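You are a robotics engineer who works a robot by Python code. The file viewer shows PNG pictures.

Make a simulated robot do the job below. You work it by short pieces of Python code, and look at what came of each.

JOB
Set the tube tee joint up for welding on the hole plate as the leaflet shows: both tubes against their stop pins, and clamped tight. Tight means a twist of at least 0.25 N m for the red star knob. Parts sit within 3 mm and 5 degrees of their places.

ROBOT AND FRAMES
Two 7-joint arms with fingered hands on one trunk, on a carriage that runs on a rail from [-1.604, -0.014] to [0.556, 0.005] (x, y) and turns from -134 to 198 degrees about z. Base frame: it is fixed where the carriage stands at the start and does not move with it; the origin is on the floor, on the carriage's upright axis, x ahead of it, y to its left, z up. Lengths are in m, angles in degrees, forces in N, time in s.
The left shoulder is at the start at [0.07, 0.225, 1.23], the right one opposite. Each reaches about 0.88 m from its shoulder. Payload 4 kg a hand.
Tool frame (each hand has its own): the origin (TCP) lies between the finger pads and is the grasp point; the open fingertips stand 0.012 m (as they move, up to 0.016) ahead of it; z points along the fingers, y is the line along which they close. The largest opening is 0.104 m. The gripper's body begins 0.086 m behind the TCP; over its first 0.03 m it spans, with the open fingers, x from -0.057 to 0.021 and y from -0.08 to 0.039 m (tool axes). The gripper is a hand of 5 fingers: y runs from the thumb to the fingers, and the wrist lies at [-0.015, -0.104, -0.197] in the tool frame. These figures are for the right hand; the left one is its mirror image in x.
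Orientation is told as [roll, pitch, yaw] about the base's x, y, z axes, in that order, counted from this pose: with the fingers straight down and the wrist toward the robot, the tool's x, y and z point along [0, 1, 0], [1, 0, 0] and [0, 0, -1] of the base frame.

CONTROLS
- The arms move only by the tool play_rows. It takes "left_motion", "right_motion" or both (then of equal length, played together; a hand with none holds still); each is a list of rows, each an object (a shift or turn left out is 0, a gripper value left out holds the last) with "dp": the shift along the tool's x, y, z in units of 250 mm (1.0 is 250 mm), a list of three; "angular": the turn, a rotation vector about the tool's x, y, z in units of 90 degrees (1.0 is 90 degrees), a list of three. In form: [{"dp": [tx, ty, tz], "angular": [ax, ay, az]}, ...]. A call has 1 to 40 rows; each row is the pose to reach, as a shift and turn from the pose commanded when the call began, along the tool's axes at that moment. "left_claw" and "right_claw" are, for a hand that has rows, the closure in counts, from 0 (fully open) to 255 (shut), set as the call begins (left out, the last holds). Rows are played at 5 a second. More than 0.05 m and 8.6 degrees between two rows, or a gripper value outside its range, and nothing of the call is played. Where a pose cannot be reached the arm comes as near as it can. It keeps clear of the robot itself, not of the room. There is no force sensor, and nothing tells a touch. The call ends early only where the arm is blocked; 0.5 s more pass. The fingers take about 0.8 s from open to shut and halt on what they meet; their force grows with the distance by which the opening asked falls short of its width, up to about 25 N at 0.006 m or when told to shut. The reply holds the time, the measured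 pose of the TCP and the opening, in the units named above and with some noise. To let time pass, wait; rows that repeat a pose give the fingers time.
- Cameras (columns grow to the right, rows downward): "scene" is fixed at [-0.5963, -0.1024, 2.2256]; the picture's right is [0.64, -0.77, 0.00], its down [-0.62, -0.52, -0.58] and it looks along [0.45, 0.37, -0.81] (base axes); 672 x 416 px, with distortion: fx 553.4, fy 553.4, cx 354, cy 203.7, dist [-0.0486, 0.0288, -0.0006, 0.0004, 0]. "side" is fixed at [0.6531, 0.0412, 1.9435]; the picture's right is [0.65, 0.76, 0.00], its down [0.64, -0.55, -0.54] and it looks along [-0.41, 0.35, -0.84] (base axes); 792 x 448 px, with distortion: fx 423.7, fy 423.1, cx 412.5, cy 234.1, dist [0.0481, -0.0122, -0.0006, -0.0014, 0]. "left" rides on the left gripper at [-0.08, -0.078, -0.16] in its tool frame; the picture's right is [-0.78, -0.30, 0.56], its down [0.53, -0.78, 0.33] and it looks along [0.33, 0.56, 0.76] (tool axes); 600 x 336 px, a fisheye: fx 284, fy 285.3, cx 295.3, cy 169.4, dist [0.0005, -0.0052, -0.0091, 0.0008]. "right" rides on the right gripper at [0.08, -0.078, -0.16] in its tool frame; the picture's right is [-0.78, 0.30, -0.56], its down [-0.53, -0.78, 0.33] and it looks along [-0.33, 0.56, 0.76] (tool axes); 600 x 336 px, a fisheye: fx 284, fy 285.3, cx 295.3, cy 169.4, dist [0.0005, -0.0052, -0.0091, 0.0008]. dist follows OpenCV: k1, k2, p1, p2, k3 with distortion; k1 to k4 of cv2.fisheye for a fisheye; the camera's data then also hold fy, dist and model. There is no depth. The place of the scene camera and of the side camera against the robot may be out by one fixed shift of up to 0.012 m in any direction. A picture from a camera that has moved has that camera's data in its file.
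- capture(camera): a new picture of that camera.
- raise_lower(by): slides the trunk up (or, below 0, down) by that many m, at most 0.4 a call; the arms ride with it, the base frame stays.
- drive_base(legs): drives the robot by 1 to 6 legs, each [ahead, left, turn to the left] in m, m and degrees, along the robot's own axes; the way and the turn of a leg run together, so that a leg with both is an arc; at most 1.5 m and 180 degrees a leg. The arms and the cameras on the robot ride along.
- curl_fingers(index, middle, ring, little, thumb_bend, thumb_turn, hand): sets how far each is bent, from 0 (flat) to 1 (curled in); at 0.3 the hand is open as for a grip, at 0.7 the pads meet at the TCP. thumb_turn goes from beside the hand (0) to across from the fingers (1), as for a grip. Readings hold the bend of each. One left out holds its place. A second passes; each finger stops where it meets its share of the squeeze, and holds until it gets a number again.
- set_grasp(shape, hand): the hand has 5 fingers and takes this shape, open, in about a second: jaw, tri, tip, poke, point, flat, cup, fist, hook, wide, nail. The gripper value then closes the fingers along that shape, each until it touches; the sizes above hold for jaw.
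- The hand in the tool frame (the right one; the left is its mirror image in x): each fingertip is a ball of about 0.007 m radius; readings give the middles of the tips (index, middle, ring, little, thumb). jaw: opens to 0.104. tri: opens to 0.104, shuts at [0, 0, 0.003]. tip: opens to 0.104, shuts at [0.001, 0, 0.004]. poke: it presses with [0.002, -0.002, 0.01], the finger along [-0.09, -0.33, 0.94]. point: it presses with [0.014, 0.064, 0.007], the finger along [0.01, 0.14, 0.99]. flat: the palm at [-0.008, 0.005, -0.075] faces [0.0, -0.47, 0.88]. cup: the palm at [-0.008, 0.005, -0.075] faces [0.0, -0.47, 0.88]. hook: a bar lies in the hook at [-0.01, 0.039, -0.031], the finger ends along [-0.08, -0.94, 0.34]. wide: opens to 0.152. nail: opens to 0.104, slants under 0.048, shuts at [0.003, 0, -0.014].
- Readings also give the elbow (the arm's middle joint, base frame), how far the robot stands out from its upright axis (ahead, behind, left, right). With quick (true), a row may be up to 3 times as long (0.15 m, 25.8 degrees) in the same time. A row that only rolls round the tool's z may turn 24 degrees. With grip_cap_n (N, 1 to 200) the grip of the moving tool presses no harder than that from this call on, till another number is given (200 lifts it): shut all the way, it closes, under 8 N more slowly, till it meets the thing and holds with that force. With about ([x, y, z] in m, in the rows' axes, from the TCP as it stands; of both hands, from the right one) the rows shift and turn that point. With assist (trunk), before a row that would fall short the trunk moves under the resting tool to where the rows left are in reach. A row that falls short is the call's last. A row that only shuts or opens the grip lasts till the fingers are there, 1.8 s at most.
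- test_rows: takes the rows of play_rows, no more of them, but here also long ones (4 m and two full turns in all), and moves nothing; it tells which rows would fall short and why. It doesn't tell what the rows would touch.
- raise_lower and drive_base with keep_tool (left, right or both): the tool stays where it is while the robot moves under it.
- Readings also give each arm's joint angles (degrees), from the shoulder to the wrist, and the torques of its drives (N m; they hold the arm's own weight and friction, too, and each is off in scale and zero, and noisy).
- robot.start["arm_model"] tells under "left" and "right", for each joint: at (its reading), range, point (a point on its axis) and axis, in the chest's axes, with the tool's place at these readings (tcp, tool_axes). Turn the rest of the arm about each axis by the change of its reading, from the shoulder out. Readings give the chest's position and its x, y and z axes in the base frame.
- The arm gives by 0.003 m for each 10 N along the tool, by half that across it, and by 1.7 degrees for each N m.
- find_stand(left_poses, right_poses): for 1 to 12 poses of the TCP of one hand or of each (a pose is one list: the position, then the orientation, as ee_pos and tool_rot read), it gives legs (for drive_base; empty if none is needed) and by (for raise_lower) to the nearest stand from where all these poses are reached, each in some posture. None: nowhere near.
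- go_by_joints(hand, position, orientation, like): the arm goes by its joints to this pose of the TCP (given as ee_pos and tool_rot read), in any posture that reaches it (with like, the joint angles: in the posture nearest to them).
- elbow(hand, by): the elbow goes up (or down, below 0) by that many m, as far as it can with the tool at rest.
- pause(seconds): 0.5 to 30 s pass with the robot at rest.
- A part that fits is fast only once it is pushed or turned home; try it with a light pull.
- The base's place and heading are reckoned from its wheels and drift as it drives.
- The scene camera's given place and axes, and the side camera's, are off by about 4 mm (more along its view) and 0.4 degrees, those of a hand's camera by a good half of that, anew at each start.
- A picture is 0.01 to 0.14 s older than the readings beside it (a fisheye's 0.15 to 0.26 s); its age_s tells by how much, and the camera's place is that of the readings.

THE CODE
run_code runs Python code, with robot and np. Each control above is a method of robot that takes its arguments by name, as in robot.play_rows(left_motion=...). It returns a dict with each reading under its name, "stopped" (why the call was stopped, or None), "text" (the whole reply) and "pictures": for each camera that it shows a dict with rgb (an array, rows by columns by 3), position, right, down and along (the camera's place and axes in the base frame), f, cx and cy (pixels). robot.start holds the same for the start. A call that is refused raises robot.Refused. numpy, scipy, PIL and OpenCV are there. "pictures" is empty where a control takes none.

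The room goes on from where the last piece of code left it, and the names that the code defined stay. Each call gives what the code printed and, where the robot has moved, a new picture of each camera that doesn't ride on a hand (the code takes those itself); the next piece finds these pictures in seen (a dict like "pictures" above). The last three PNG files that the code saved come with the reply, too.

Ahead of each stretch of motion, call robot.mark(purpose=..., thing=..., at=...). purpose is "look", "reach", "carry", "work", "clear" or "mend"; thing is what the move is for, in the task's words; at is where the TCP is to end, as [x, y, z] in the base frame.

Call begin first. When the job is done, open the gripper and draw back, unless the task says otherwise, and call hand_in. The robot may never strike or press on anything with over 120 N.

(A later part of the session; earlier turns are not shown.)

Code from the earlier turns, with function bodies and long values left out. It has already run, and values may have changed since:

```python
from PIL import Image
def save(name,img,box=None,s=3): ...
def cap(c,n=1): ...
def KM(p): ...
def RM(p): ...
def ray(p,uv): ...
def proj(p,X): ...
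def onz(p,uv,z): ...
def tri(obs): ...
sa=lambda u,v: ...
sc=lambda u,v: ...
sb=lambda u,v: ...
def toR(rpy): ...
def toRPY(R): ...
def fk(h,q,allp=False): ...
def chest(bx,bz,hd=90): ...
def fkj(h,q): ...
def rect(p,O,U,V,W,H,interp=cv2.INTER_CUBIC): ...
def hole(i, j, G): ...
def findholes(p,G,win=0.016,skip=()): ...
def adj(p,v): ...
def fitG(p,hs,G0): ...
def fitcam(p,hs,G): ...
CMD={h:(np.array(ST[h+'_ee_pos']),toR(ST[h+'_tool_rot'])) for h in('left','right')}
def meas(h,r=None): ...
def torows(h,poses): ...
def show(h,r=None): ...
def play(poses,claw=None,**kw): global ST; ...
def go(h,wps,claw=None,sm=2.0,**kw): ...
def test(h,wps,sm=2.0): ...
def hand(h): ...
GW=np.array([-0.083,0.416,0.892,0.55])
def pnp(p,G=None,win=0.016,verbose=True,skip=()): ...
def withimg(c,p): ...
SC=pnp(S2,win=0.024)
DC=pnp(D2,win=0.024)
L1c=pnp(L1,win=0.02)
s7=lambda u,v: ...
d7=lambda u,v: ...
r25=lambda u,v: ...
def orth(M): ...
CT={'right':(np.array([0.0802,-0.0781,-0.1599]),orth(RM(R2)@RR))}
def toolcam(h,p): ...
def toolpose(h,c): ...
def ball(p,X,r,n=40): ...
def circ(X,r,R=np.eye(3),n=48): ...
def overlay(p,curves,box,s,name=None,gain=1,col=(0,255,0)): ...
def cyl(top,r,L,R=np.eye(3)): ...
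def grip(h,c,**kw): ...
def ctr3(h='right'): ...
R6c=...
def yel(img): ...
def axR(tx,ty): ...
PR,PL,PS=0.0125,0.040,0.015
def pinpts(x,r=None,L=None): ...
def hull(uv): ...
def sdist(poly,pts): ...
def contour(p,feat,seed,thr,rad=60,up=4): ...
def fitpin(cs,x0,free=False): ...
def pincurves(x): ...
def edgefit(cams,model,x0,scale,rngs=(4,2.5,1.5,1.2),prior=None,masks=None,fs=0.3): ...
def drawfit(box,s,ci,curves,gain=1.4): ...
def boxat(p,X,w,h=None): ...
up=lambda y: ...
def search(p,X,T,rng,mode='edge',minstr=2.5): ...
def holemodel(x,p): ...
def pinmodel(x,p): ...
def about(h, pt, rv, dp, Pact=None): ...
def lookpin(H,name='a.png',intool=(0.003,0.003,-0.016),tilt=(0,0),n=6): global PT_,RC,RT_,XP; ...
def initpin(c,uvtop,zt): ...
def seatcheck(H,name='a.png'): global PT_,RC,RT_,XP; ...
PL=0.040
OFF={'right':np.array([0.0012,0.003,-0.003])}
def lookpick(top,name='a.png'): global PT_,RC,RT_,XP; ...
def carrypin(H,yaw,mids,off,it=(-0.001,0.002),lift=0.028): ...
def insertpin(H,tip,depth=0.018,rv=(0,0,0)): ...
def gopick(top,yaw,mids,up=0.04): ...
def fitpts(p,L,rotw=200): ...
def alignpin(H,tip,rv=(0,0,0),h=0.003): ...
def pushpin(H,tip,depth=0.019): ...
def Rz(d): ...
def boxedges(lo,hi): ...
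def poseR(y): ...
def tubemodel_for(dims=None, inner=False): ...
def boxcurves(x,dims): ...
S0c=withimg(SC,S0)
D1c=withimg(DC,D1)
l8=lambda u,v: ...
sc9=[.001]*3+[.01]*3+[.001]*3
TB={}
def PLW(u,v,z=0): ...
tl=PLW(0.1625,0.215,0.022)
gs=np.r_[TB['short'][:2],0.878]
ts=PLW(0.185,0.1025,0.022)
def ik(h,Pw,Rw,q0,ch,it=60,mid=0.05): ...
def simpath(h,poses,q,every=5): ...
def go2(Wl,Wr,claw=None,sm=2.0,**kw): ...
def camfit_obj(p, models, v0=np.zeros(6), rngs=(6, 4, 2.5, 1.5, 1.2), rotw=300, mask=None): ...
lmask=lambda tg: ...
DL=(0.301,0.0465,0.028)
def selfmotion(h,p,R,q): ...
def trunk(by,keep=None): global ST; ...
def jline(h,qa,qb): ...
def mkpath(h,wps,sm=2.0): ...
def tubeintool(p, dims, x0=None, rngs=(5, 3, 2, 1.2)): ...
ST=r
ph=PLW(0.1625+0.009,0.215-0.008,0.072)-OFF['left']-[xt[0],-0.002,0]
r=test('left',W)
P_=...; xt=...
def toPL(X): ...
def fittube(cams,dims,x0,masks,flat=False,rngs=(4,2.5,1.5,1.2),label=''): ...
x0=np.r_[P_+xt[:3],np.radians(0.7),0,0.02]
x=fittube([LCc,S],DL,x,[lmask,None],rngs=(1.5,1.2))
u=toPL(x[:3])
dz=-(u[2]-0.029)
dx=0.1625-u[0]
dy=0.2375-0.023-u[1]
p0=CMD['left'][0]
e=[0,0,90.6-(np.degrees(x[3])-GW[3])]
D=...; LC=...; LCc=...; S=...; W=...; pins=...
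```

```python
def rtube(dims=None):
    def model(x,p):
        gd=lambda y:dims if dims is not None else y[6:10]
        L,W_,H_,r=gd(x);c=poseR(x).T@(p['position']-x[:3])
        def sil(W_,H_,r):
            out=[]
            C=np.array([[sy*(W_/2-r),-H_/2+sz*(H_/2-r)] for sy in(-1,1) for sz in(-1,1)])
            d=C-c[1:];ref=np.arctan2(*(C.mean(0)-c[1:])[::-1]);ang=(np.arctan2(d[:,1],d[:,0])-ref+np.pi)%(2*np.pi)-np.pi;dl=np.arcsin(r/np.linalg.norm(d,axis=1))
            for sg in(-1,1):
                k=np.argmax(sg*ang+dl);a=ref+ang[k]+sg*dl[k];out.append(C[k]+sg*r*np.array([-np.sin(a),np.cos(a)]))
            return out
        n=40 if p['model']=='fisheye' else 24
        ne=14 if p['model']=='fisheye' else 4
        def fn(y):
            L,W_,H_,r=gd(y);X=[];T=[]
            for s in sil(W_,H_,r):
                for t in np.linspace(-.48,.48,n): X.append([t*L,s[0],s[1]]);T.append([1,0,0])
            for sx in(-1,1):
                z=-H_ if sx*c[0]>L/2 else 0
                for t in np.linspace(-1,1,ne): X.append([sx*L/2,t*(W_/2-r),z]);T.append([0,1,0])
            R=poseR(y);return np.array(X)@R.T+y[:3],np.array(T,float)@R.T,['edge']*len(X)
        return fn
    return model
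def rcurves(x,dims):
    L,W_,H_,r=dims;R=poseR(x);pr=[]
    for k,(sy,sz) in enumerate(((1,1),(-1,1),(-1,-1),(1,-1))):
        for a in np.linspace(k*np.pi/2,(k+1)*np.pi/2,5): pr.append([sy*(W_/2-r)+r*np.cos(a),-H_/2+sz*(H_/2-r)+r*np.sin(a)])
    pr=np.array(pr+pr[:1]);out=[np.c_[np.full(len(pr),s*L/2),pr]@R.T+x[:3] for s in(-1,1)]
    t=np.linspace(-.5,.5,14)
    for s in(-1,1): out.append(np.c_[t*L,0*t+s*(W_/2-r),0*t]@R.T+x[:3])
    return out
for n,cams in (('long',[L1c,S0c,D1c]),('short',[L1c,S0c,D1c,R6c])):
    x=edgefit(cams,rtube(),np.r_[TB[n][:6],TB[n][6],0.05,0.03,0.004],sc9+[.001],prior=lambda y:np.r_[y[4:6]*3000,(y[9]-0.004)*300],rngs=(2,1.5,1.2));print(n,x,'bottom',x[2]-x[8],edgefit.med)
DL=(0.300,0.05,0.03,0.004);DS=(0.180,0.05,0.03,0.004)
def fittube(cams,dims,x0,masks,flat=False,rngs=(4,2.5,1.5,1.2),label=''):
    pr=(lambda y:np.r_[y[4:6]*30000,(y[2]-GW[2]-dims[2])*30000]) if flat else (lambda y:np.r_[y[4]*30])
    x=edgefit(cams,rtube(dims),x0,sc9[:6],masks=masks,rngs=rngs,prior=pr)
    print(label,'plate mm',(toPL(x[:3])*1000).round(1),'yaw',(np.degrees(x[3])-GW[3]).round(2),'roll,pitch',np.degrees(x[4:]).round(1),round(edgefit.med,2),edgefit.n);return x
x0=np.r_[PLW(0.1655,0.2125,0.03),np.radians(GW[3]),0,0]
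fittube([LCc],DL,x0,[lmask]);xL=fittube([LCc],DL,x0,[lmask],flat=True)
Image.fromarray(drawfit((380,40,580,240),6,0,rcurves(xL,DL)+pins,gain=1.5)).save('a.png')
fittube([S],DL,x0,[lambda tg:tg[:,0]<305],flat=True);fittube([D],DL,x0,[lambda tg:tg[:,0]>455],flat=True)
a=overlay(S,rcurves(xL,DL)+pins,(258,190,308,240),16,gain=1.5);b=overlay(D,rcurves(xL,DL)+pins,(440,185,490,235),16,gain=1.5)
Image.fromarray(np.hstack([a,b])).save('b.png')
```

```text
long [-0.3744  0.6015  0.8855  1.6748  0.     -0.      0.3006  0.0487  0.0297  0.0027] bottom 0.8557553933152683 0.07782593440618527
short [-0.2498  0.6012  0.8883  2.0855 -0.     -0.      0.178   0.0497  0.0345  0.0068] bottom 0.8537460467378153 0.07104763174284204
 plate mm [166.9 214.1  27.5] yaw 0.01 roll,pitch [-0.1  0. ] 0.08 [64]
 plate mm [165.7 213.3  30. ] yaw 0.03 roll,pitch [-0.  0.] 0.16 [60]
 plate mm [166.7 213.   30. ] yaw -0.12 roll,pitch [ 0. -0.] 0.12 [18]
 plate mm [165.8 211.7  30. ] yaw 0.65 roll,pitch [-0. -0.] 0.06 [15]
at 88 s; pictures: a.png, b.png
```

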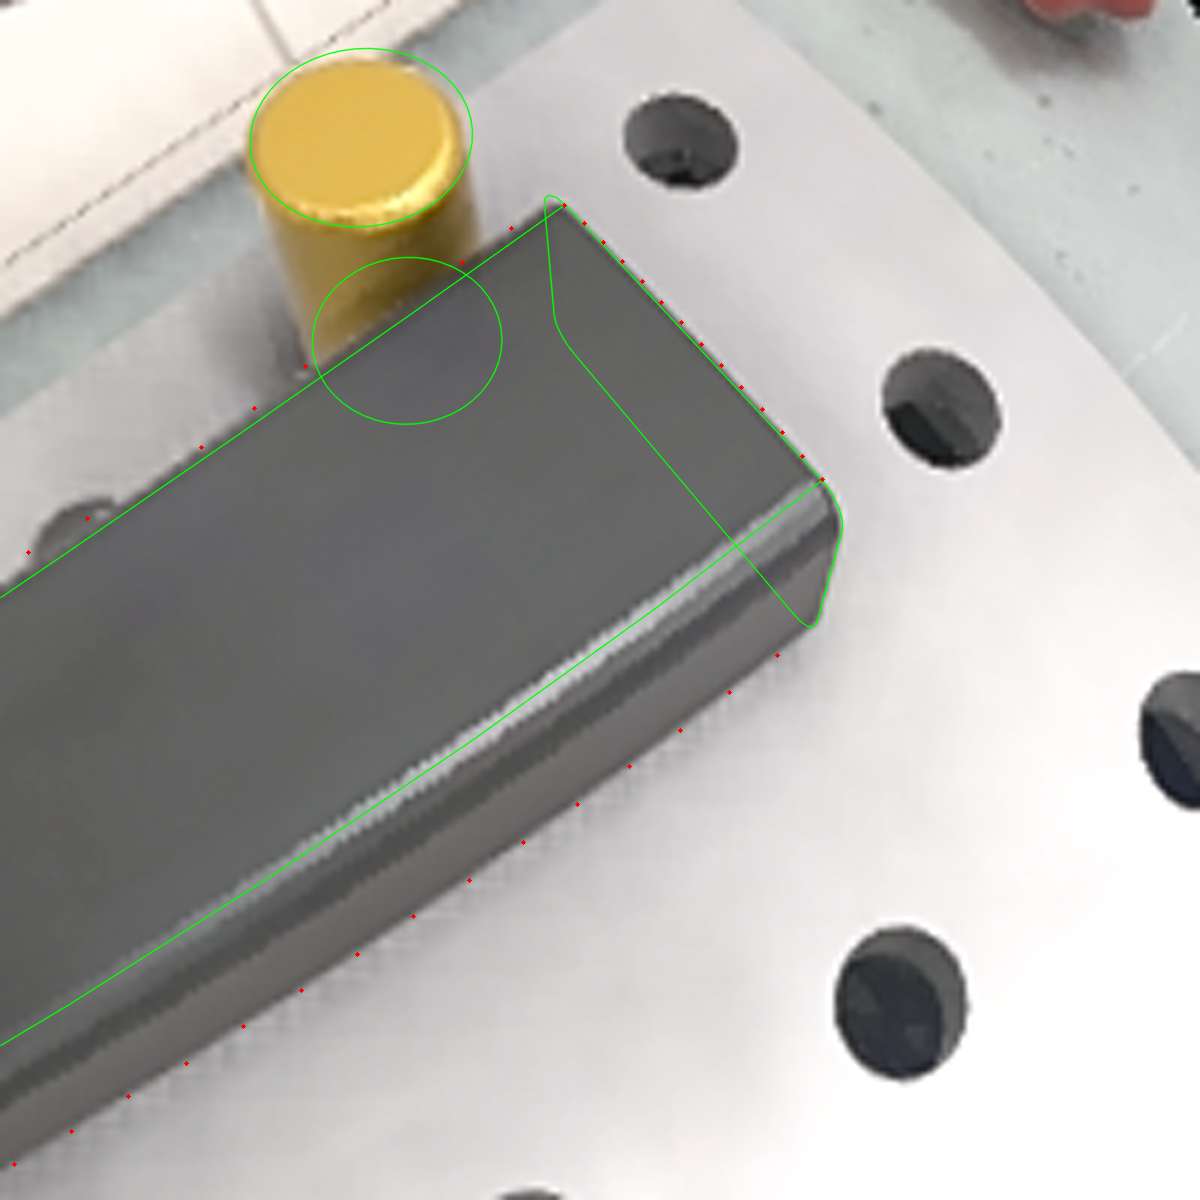

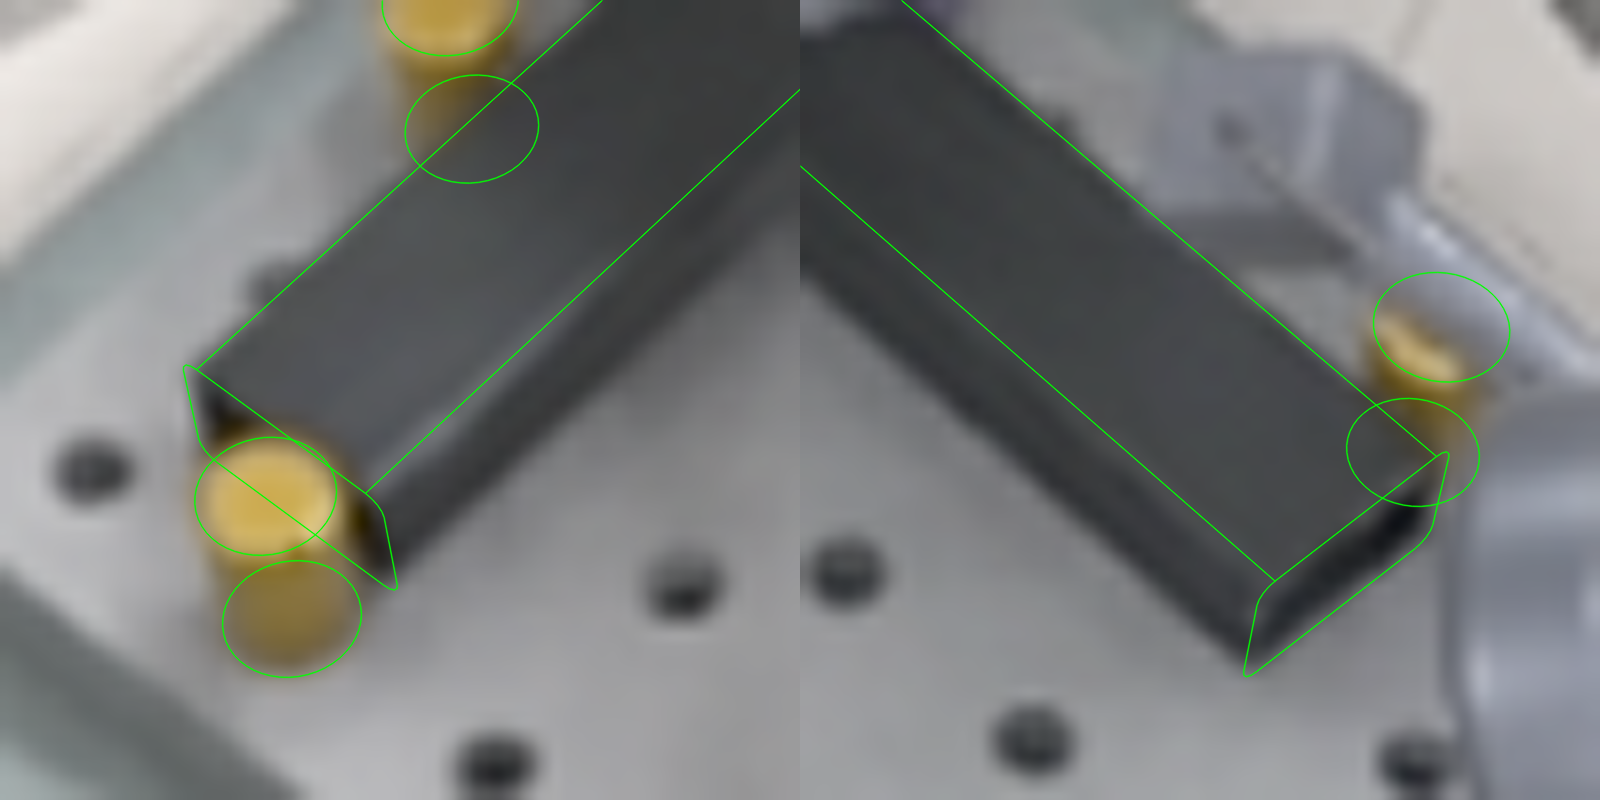

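```python
p0=CMD['left'][0]
go('left',[(p0+[0,-0.0022,0.0025],None,0.002),(p0+[-0.0012,-0.0015,0.002],None,0.001)],sm=1);hand('left')
def checklong(name='a.png',x0=None,useleft=True):
    global LC,LCc,S,D,xL
    S=withimg(SC,cap('scene',6));D=withimg(DC,cap('side',6))
    x0=np.r_[PLW(0.1635,0.2125,0.03),np.radians(GW[3]),0,0]
    LC=cap('left',6);LCc=pnp(LC,win=0.02)
    fittube([LCc],DL,x0,[lmask]);xL=fittube([LCc],DL,x0,[lmask],flat=True)
    Image.fromarray(drawfit((380,40,580,240),5,0,rcurves(xL,DL)+pins,gain=1.5)).save(name)
    fittube([S],DL,x0,[lambda tg:tg[:,0]<305],flat=True,label='scene');fittube([D],DL,x0,[lambda tg:tg[:,0]>455],flat=True,label='side')
checklong()
```

```text
left t 89.0 stopped None pos [0.0764 0.6292 0.9238] rot [-0.3, 0.1, 90.3] w 0.04 dP(mm) [ 2.6 -2.3  0.8] dR [-0.1  -0.3  -0.14]
   q [44.4, 12.2, -53.4, 83.6, 13.4, -78.8, 51.5] tau [22.04, 0.46, 6.77, 7.48, -1.89, 1.08, 0.08] chestz 1.2988
tri 0.04 [0.54, 0.54, 1.0, 1.0, 0.55, 1.0] [[-0.0102, 0.0278, 0.0043], [0.0113, 0.028, 0.0041], [0.0252, -0.0041, -0.0656], [0.0372, -0.0058, -0.0703], [-0.0011, -0.0322, 0.0033]]
pnp 8 shift mm [-1.2  5.8 -5.3] rot [-0.08 -0.37 -0.13] rms 0.051
 plate mm [164.3 214.1  28.4] yaw 0.13 roll,pitch [-0.3  0.4] 0.07 [66]
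 plate mm [163.1 213.5  30. ] yaw -0.0 roll,pitch [-0.  0.] 0.16 [61]
scene plate mm [163.6 212.5  30. ] yaw -0.65 roll,pitch [ 0. -0.] 0.08 [21]
side plate mm [162.3 213.6  30. ] yaw -0.03 roll,pitch [-0.  0.] 0.09 [14]
at 89 s; pictures: scene, side, a.png
```

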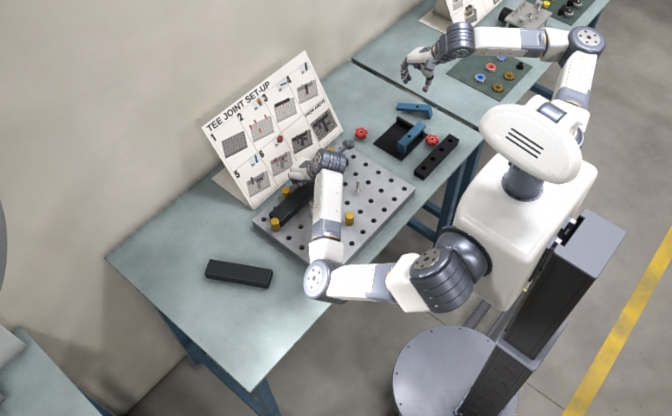

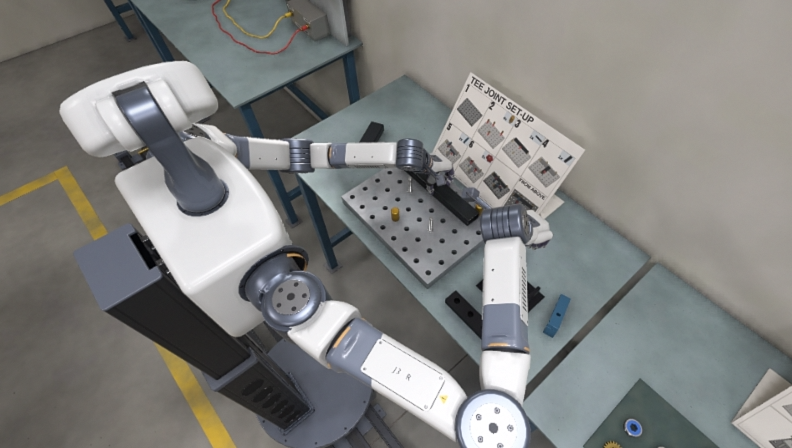

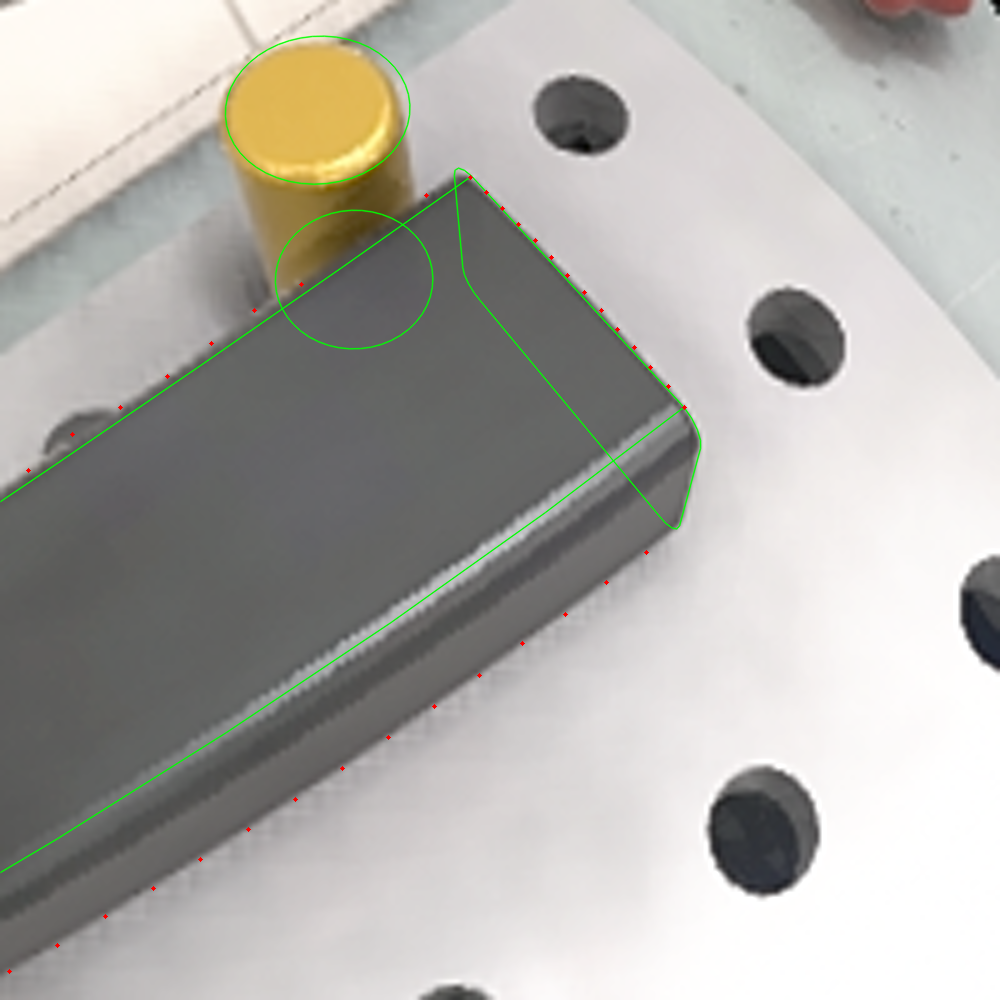

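```python
def toolplane(h,p,uv,x):
    tc=toolcam(h,p);d=ray(tc,uv);return tc['position']+d*(x-tc['position'][0])/d[0]
Lg=LC
save('b.png',Lg['rgb'],(215,105,345,305),6)
robot.mark(purpose="clear",thing="long tube",at=CMD['left'][0].tolist())
grip('left',95)
checklong()
Lo=LC
for nm,uv in (('PIP',sb(547,290)),('DIP',sb(588,330)),('thumbIP',sb(634,541))):
    print(nm,[toolplane('left',Lg,uv,x).round(4) for x in ((-0.016,-0.018) if nm!='thumbIP' else (-0.007,-0.009))])
```

```text
left t 91.0 stopped None pos [0.0739 0.6306 0.9229] rot [-0.2, 0.2, 90.4] w 0.0677 dP(mm) [ 0.1 -0.9 -0.1] dR [-0.2  -0.2  -0.04]
   q [44.4, 12.2, -53.3, 82.9, 13.3, -78.4, 51.3] tau [17.44, -1.52, 3.67, 5.94, -0.55, 0.45, 0.01] chestz 1.2989
tri 0.0677 [0.45, 0.45, 0.95, 0.97, 0.44, 0.99] [[-0.0088, 0.0402, 0.0044], [0.0093, 0.0398, 0.0037], [0.025, -0.0077, -0.0558], [0.0367, -0.0075, -0.0624], [-0.0001, -0.0408, 0.0037]]
pnp 8 shift mm [-0.6  4.9 -5.2] rot [-0.05 -0.22 -0.01] rms 0.049
 plate mm [163.3 214.1  27.3] yaw -0.08 roll,pitch [-0.2 -0.2] 0.11 [66]
 plate mm [162.3 213.2  30. ] yaw -0.01 roll,pitch [0. 0.] 0.13 [59]
scene plate mm [163.1 211.9  30. ] yaw -0.64 roll,pitch [ 0. -0.] 0.06 [22]
side plate mm [162.2 213.3  30. ] yaw -0.09 roll,pitch [-0.  0.] 0.06 [14]
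PIP [array([-0.016 ,  0.0414, -0.033 ]), array([-0.018 ,  0.0377, -0.0369])]
DIP [array([-0.016 ,  0.0332, -0.0134]), array([-0.018 ,  0.0298, -0.018 ])]
thumbIP [array([-0.007 , -0.0397, -0.0158]), array([-0.009 , -0.0408, -0.0197])]
at 91 s; pictures: scene, side, b.png, a.png
```

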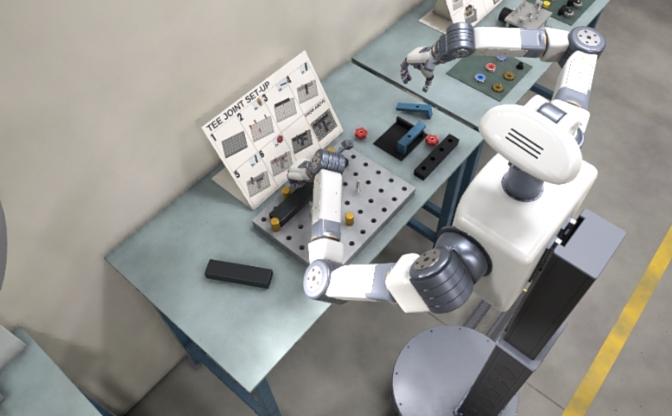

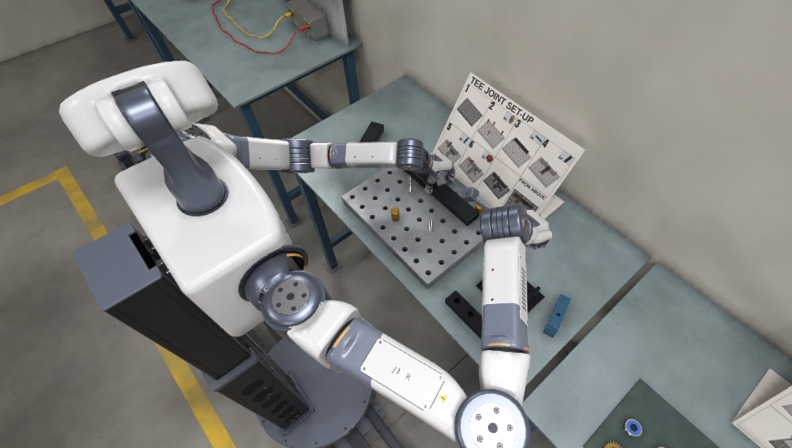

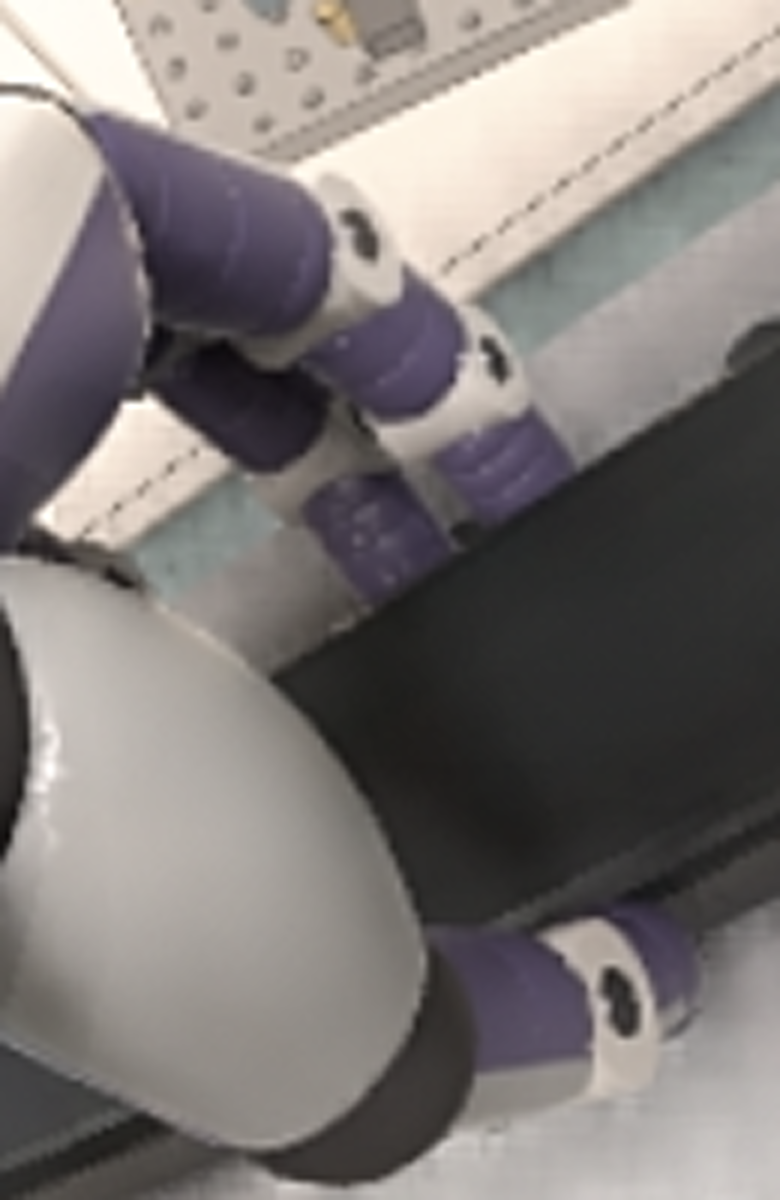

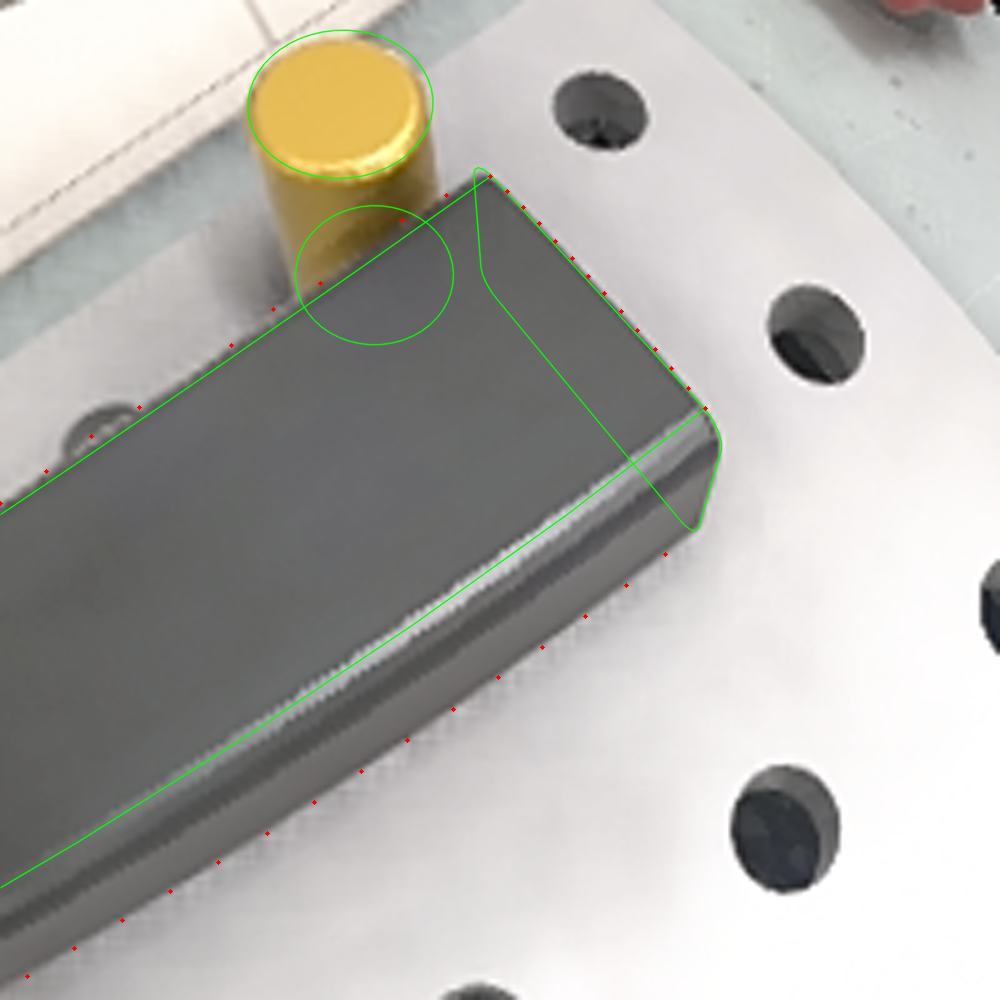

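```python
CT['left']=(np.array([-0.0792,-0.0757,-0.1579]),CT['left'][1])
OFF['left']=np.array([0.001,0.004,-0.0045])
xs=np.array([-0.2499,0.6014,0.8855,np.radians(119.5),0,0])
gs=np.array([-0.2499,0.6014,0.877])-OFF['left']
p0=CMD['left'][0]
W=[(p0+[0,0,0.04],[0,0,90.4],0.025),(p0+[-0.02,-0.005,0.095],[0,0,86]),(gs+[0.06,0.005,0.13],[0,-7,38]),(gs+[0,0,0.06],[0,-7,29.5]),(gs,None,0.018)]
r=test('left',W)
if 'every row' in r['text']:
    robot.mark(purpose="reach",thing="short tube",at=gs.tolist())
    go('left',W,claw=80)
    LC=cap('left',6);LCc=pnp(LC,win=0.022)
    if LCc is None: LCc=camfit_obj(LC,[(rtube(DS),xs)],np.r_[0.001,0.005,-0.006,0,0,0],mask=lmask,rotw=3000)
    P_,R_=toolpose('left',LCc)
    x=edgefit([LCc],rtube(DS),xs,sc9[:6],masks=[lmask],prior=lambda y:np.r_[y[4:6]*30000,(y[2]-0.8855)*3000]);it=R_.T@(x[:3]-[0,0,0.0125]-P_)
    print(P_,toRPY(R_),'off',P_-CMD['left'][0],x,np.degrees(x[3]),'grip point in tool',it,edgefit.med)
    overlay(LCc,rcurves(x,DS),(0,0,600,336),2.2,'a.png',gain=1.3)
```

```text
17 rows: every row is in reach
left fingertips at the last pose, as now bent (base frame): [[-0.212, 0.609, 0.882], [-0.22, 0.625, 0.882], [-0.275, 0.612, 0.936], [-0.283, 0.622, 0.942], [-0.286, 0.577, 0.874]]
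left t 94.8 stopped None pos [-0.2503  0.5973  0.8796] rot [0.1, -6.8, 29.3] w 0.0734 dP(mm) [ 0.6 -0.1 -1.9] dR [-0.01  0.22 -0.19]
   q [35.2, 45.7, -32.2, 63.1, 94.9, -64.9, -71.2] tau [13.63, 8.2, 4.05, 4.26, 0.44, 0.25, 0.09] chestz 1.299
few holes 2
camfit [ 1.9  4.6 -2.8] [ 0. -0. -0.] 61 0.08
[-0.2506  0.5996  0.8794] [-0.0144 -6.6858 29.4415] off [ 0.0003  0.0022 -0.0021] [-0.2499  0.6014  0.8855  2.0861  0.     -0.    ] 119.52281539343949 grip point in tool [0.0012 0.0007 0.0065] 0.08679714301645947
at 95 s; pictures: scene, side, a.png
```

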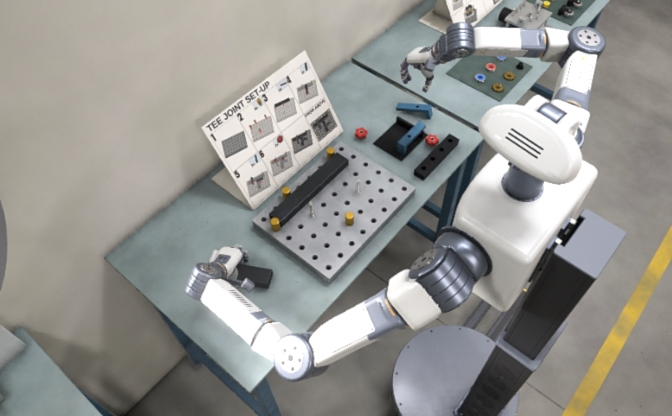

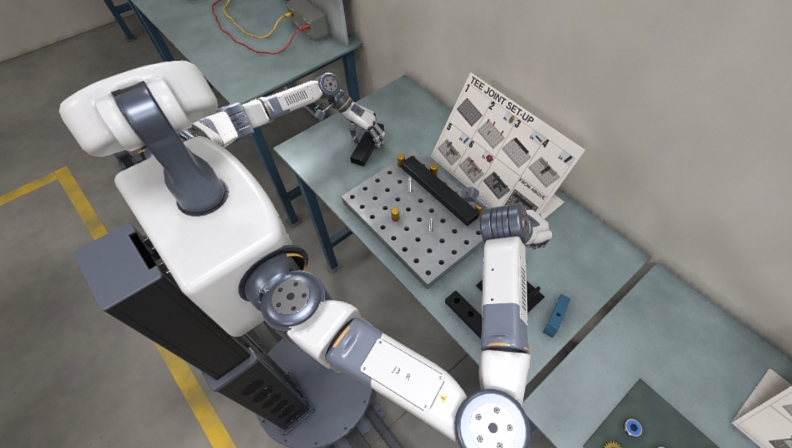

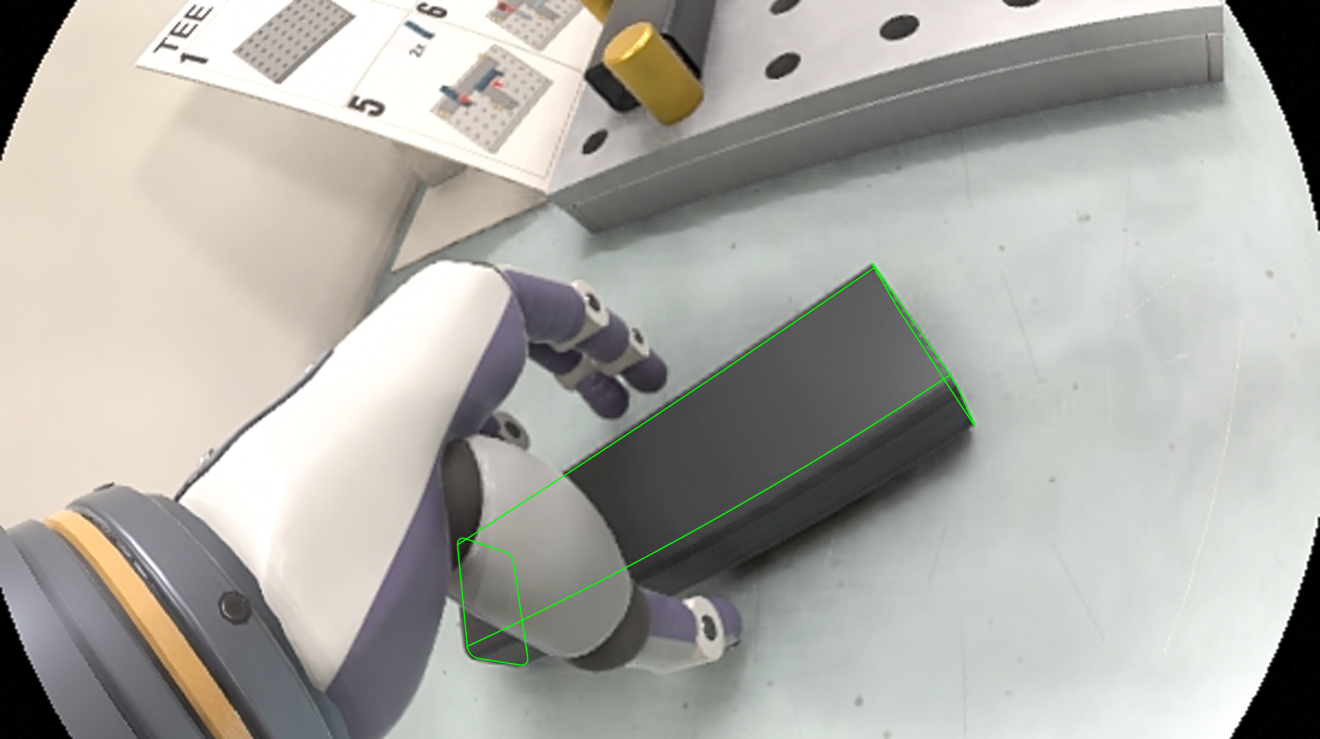

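```python
pn=CMD['left'][0]+[0,0.001,-0.002]
play({'left':[(pn,CMD['left'][1])]*4},{'left':165});hand('left')
ph=PLW(0.1875+0.004,0.0975-0.006,0.070)-np.array([0.0005,0.003,-0.004])
W=[(pn+[0,0,0.03],[0,-7,29.5],0.02),(pn+[0.02,-0.01,0.13],[0,-7,26]),(ph+[-0.04,0,0.055],[0,-7,0.55],0.04),(ph+[0,0,0.03],None,0.03),(ph,None,0.015)]
r=test('left',W)
if 'every row' in r['text'] and 0.038<ST['left_width']<0.05:
    robot.mark(purpose="carry",thing="short tube",at=PLW(0.1875,0.0975,0.025).tolist())
    go('left',W,sm=2.5);hand('left')
    LC=cap('left',6);LCc=pnp(LC,win=0.02);P_,R_=toolpose('left',LCc);print(P_,toRPY(R_),'off',P_-CMD['left'][0])
    S=withimg(SC,cap('scene',6));D=withimg(DC,cap('side',6))
    x=fittube([LCc],DS,np.r_[P_+[0,0,0.008],np.radians(90.55),0,0],[lmask])
    overlay(LCc,rcurves(x,DS)+pins,(0,0,600,336),2.2,'a.png',gain=1.3)
    a=overlay(S,rcurves(x,DS)+pins,(300,160,400,250),8,gain=1.5);b=overlay(D,rcurves(x,DS)+pins,(370,155,470,245),8,gain=1.5)
    Image.fromarray(np.hstack([a,b])).save('b.png')
```

```text
left t 96.2 stopped None pos [-0.2492  0.5995  0.8786] rot [0.1, -6.7, 29.3] w 0.0402 dP(mm) [ 1.7  1.1 -0.9] dR [-0.06  0.31 -0.19]
   q [35.4, 45.3, -32.4, 62.5, 94.7, -64.9, -71.5] tau [14.96, 9.47, 4.81, 4.34, 0.53, 0.16, 0.02] chestz 1.2989
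tri 0.0402 [0.54, 0.54, 0.98, 0.99, 0.55, 1.0] [[-0.008, 0.0276, 0.0045], [0.0088, 0.0276, 0.0032], [0.0255, -0.0071, -0.0599], [0.0363, -0.0083, -0.0656], [0.0002, -0.0305, 0.003]]
18 rows: every row is in reach
left fingertips at the last pose, as now bent (base frame): [[0.135, 0.499, 0.965], [0.135, 0.516, 0.965], [0.093, 0.531, 1.025], [0.091, 0.542, 1.031], [0.077, 0.506, 0.959]]
left t 100.1 stopped None pos [0.1086 0.5066 0.9663] rot [0.0, -7.1, 0.5] w 0.0405 dP(mm) [1.5 0.3 0.3] dR [ 0.   -0.1  -0.05]
   q [44.8, 24.7, -51.5, 93.2, 77.7, -69.8, -41.4] tau [17.3, -0.22, 6.19, 6.63, 0.93, 1.16, 0.15] chestz 1.299
tri 0.0405 [0.54, 0.54, 1.0, 1.0, 0.55, 1.0] [[-0.0083, 0.0276, 0.0043], [0.0081, 0.027, 0.004], [0.0247, -0.0045, -0.0648], [0.0371, -0.0051, -0.0697], [0.0, -0.033, 0.0028]]
pnp 9 shift mm [ 2.8  5.8 -3.4] rot [-0.11  0.43 -0.11] rms 0.065
[0.1079 0.5098 0.9639] [-0.2222 -6.7399  0.4493] off [ 0.0008  0.0034 -0.0021]
 plate mm [192.6  91.4  81.8] yaw 90.11 roll,pitch [ 3.8 -0.5] 0.08 [59]
at 100 s; pictures: scene, side, a.png, b.png
```

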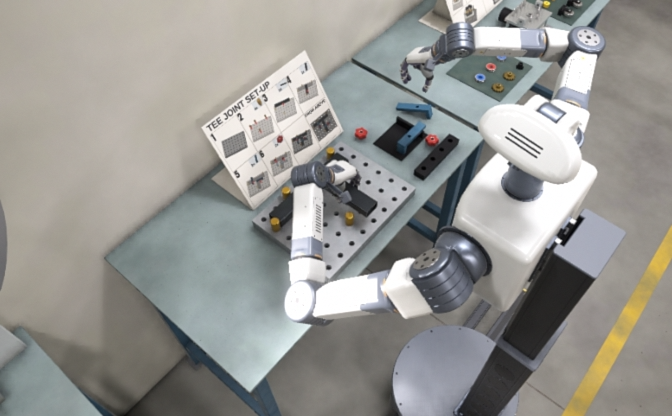

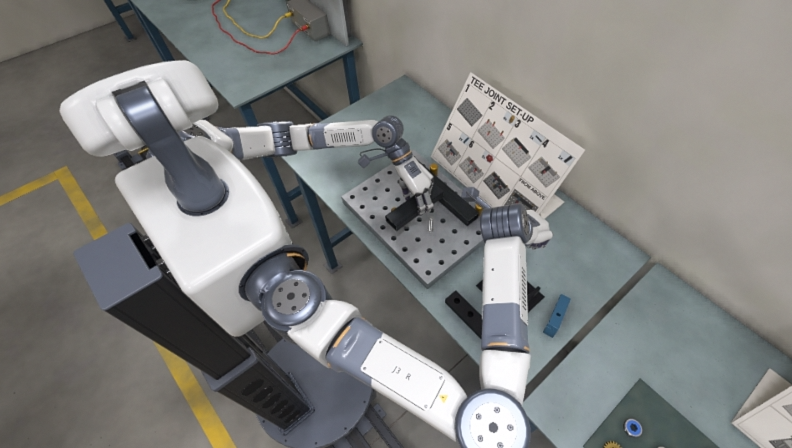

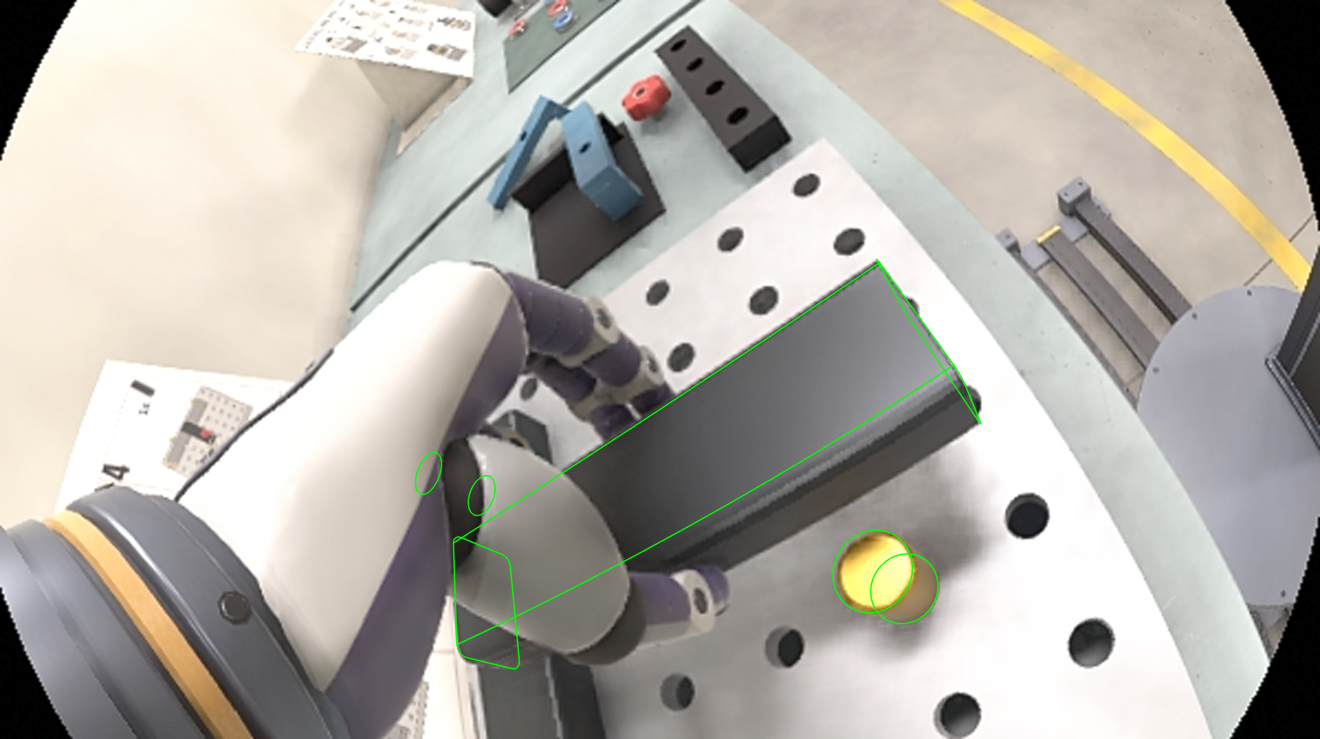

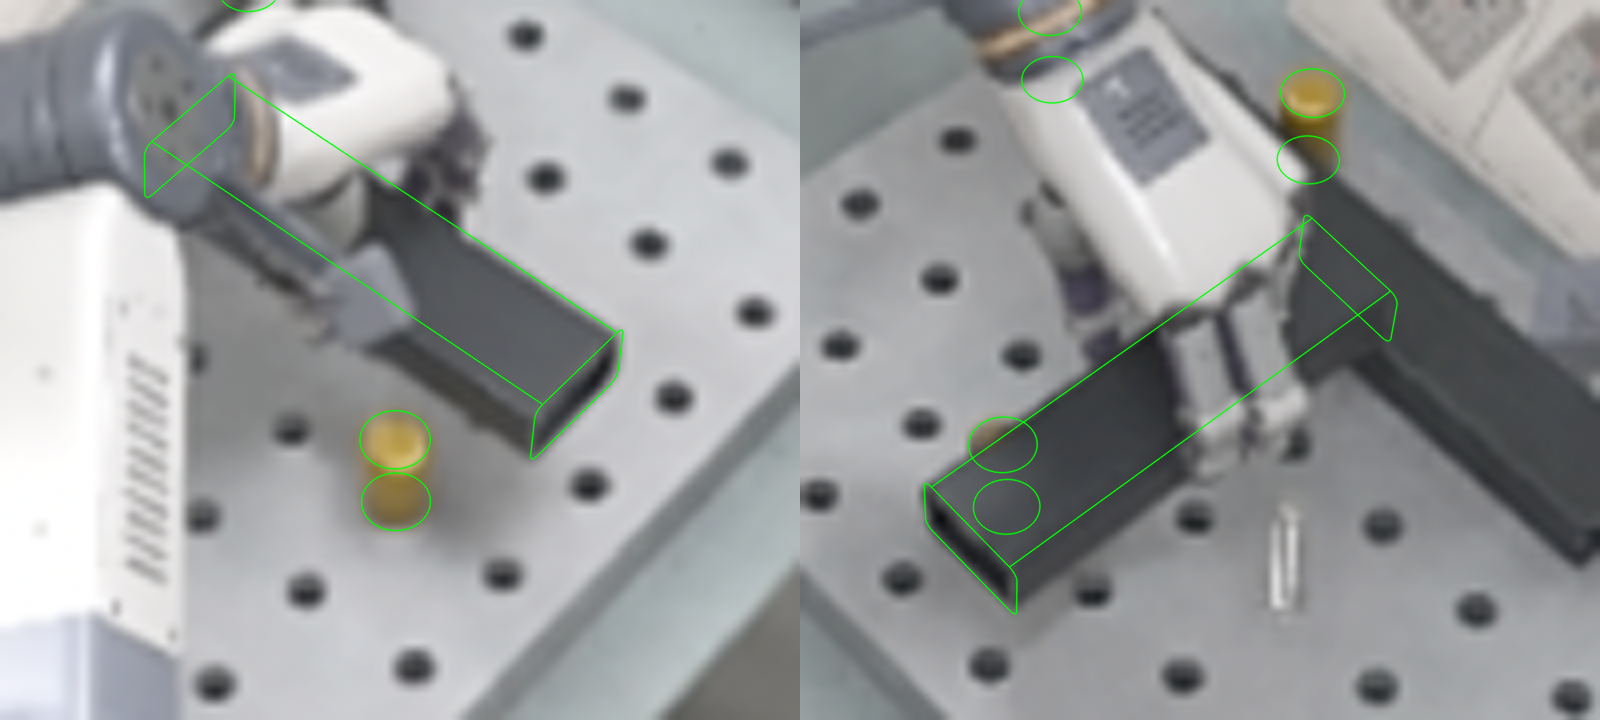

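```python
x=fittube([LCc,S,D],DS,x,[lmask,lambda tg:tg[:,0]>352,lambda tg:tg[:,0]<414],rngs=(1.5,1.2))
roll=np.degrees(x[4]);mid=x[:3]-poseR(x)[:,2]*0.015;u=toPL(mid);print(u,roll)
rv=[0,-0.7*roll,0]
def tgt(ux,uy,uz): return about('left',mid,rv,PLW(ux,uy,uz)-mid,P_)
a=tgt(0.1905,0.0925,0.035);b=tgt(0.190,0.094,0.0162);c=tgt(0.189,0.0985,0.0152);d=tgt(0.1865,0.0993,0.0148)
go('left',[(a[0],a[1],0.012),(b[0],None,0.006),(c[0],None,0.0025),(d[0],None,0.0015)],sm=1);hand('left')
def checkshort():
    global LC,LCc,S,D,xS
    S=withimg(SC,cap('scene',6));D=withimg(DC,cap('side',6))
    x0=np.r_[PLW(0.1875,0.098,0.03),np.radians(GW[3]+90),0,0]
    LC=cap('left',6);LCc=pnp(LC,win=0.02)
    fittube([LCc],DS,x0,[lmask]);xS=fittube([LCc],DS,x0,[lmask],flat=True)
    Image.fromarray(drawfit((190,90,490,336),4,0,rcurves(xS,DS)+pins+rcurves(xL,DL),gain=1.5)).save('a.png')
    fittube([S,D],DS,x0,[lambda tg:tg[:,0]>350,lambda tg:tg[:,0]<412],flat=True,label='scene+side',rngs=(2,1.5,1.2))
    a=overlay(S,rcurves(xS,DS)+pins,(300,160,400,250),8,gain=1.5);b=overlay(D,rcurves(xS,DS)+pins,(370,155,470,245),8,gain=1.5)
    Image.fromarray(np.hstack([a,b])).save('b.png')
checkshort()
```

```text
plate mm [192.6  91.4  82. ] yaw 89.99 roll,pitch [ 4.5 -0.3] 0.17 [59, 22, 25]
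[0.1914 0.0915 0.0671] 4.453155305551052
left t 102.6 stopped None pos [0.1039 0.5127 0.9163] rot [-0.1, -9.8, 0.5] w 0.0412 dP(mm) [ 2.1 -1.4  2.6] dR [-0.07  0.32 -0.07]
   q [40.3, 24.1, -50.9, 86.9, 79.6, -65.0, -51.0] tau [16.17, 2.65, 5.66, 4.52, 0.11, 0.71, -0.06] chestz 1.2991
tri 0.0412 [0.54, 0.54, 1.0, 1.0, 0.55, 1.0] [[-0.0088, 0.0279, 0.0044], [0.0092, 0.0271, 0.0042], [0.0247, -0.0045, -0.0648], [0.0371, -0.0051, -0.0697], [-0.0012, -0.0316, 0.0028]]
few holes 3
Traceback (most recent call last):
  File "code53", line 13, in checkshort
    fittube([LCc],DS,x0,[lmask]);xS=fittube([LCc],DS,x0,[lmask],flat=True)
    ~~~~~~~^^^^^^^^^^^^^^^^^^^^^
  File "code48", line 38, in fittube
    x=edgefit(cams,rtube(dims),x0,sc9[:6],masks=masks,rngs=rngs,prior=pr)
  File "code16", line 25, in edgefit
    fn=model(x,p);X,T,md=fn(x)
  File "code48", line 5, in model
    L,W_,H_,r=gd(x);c=poseR(x).T@(p['position']-x[:3])
                                  ~^^^^^^^^^^^^
TypeError: 'NoneType' object is not subscriptable
at 103 s; pictures: scene, side
```

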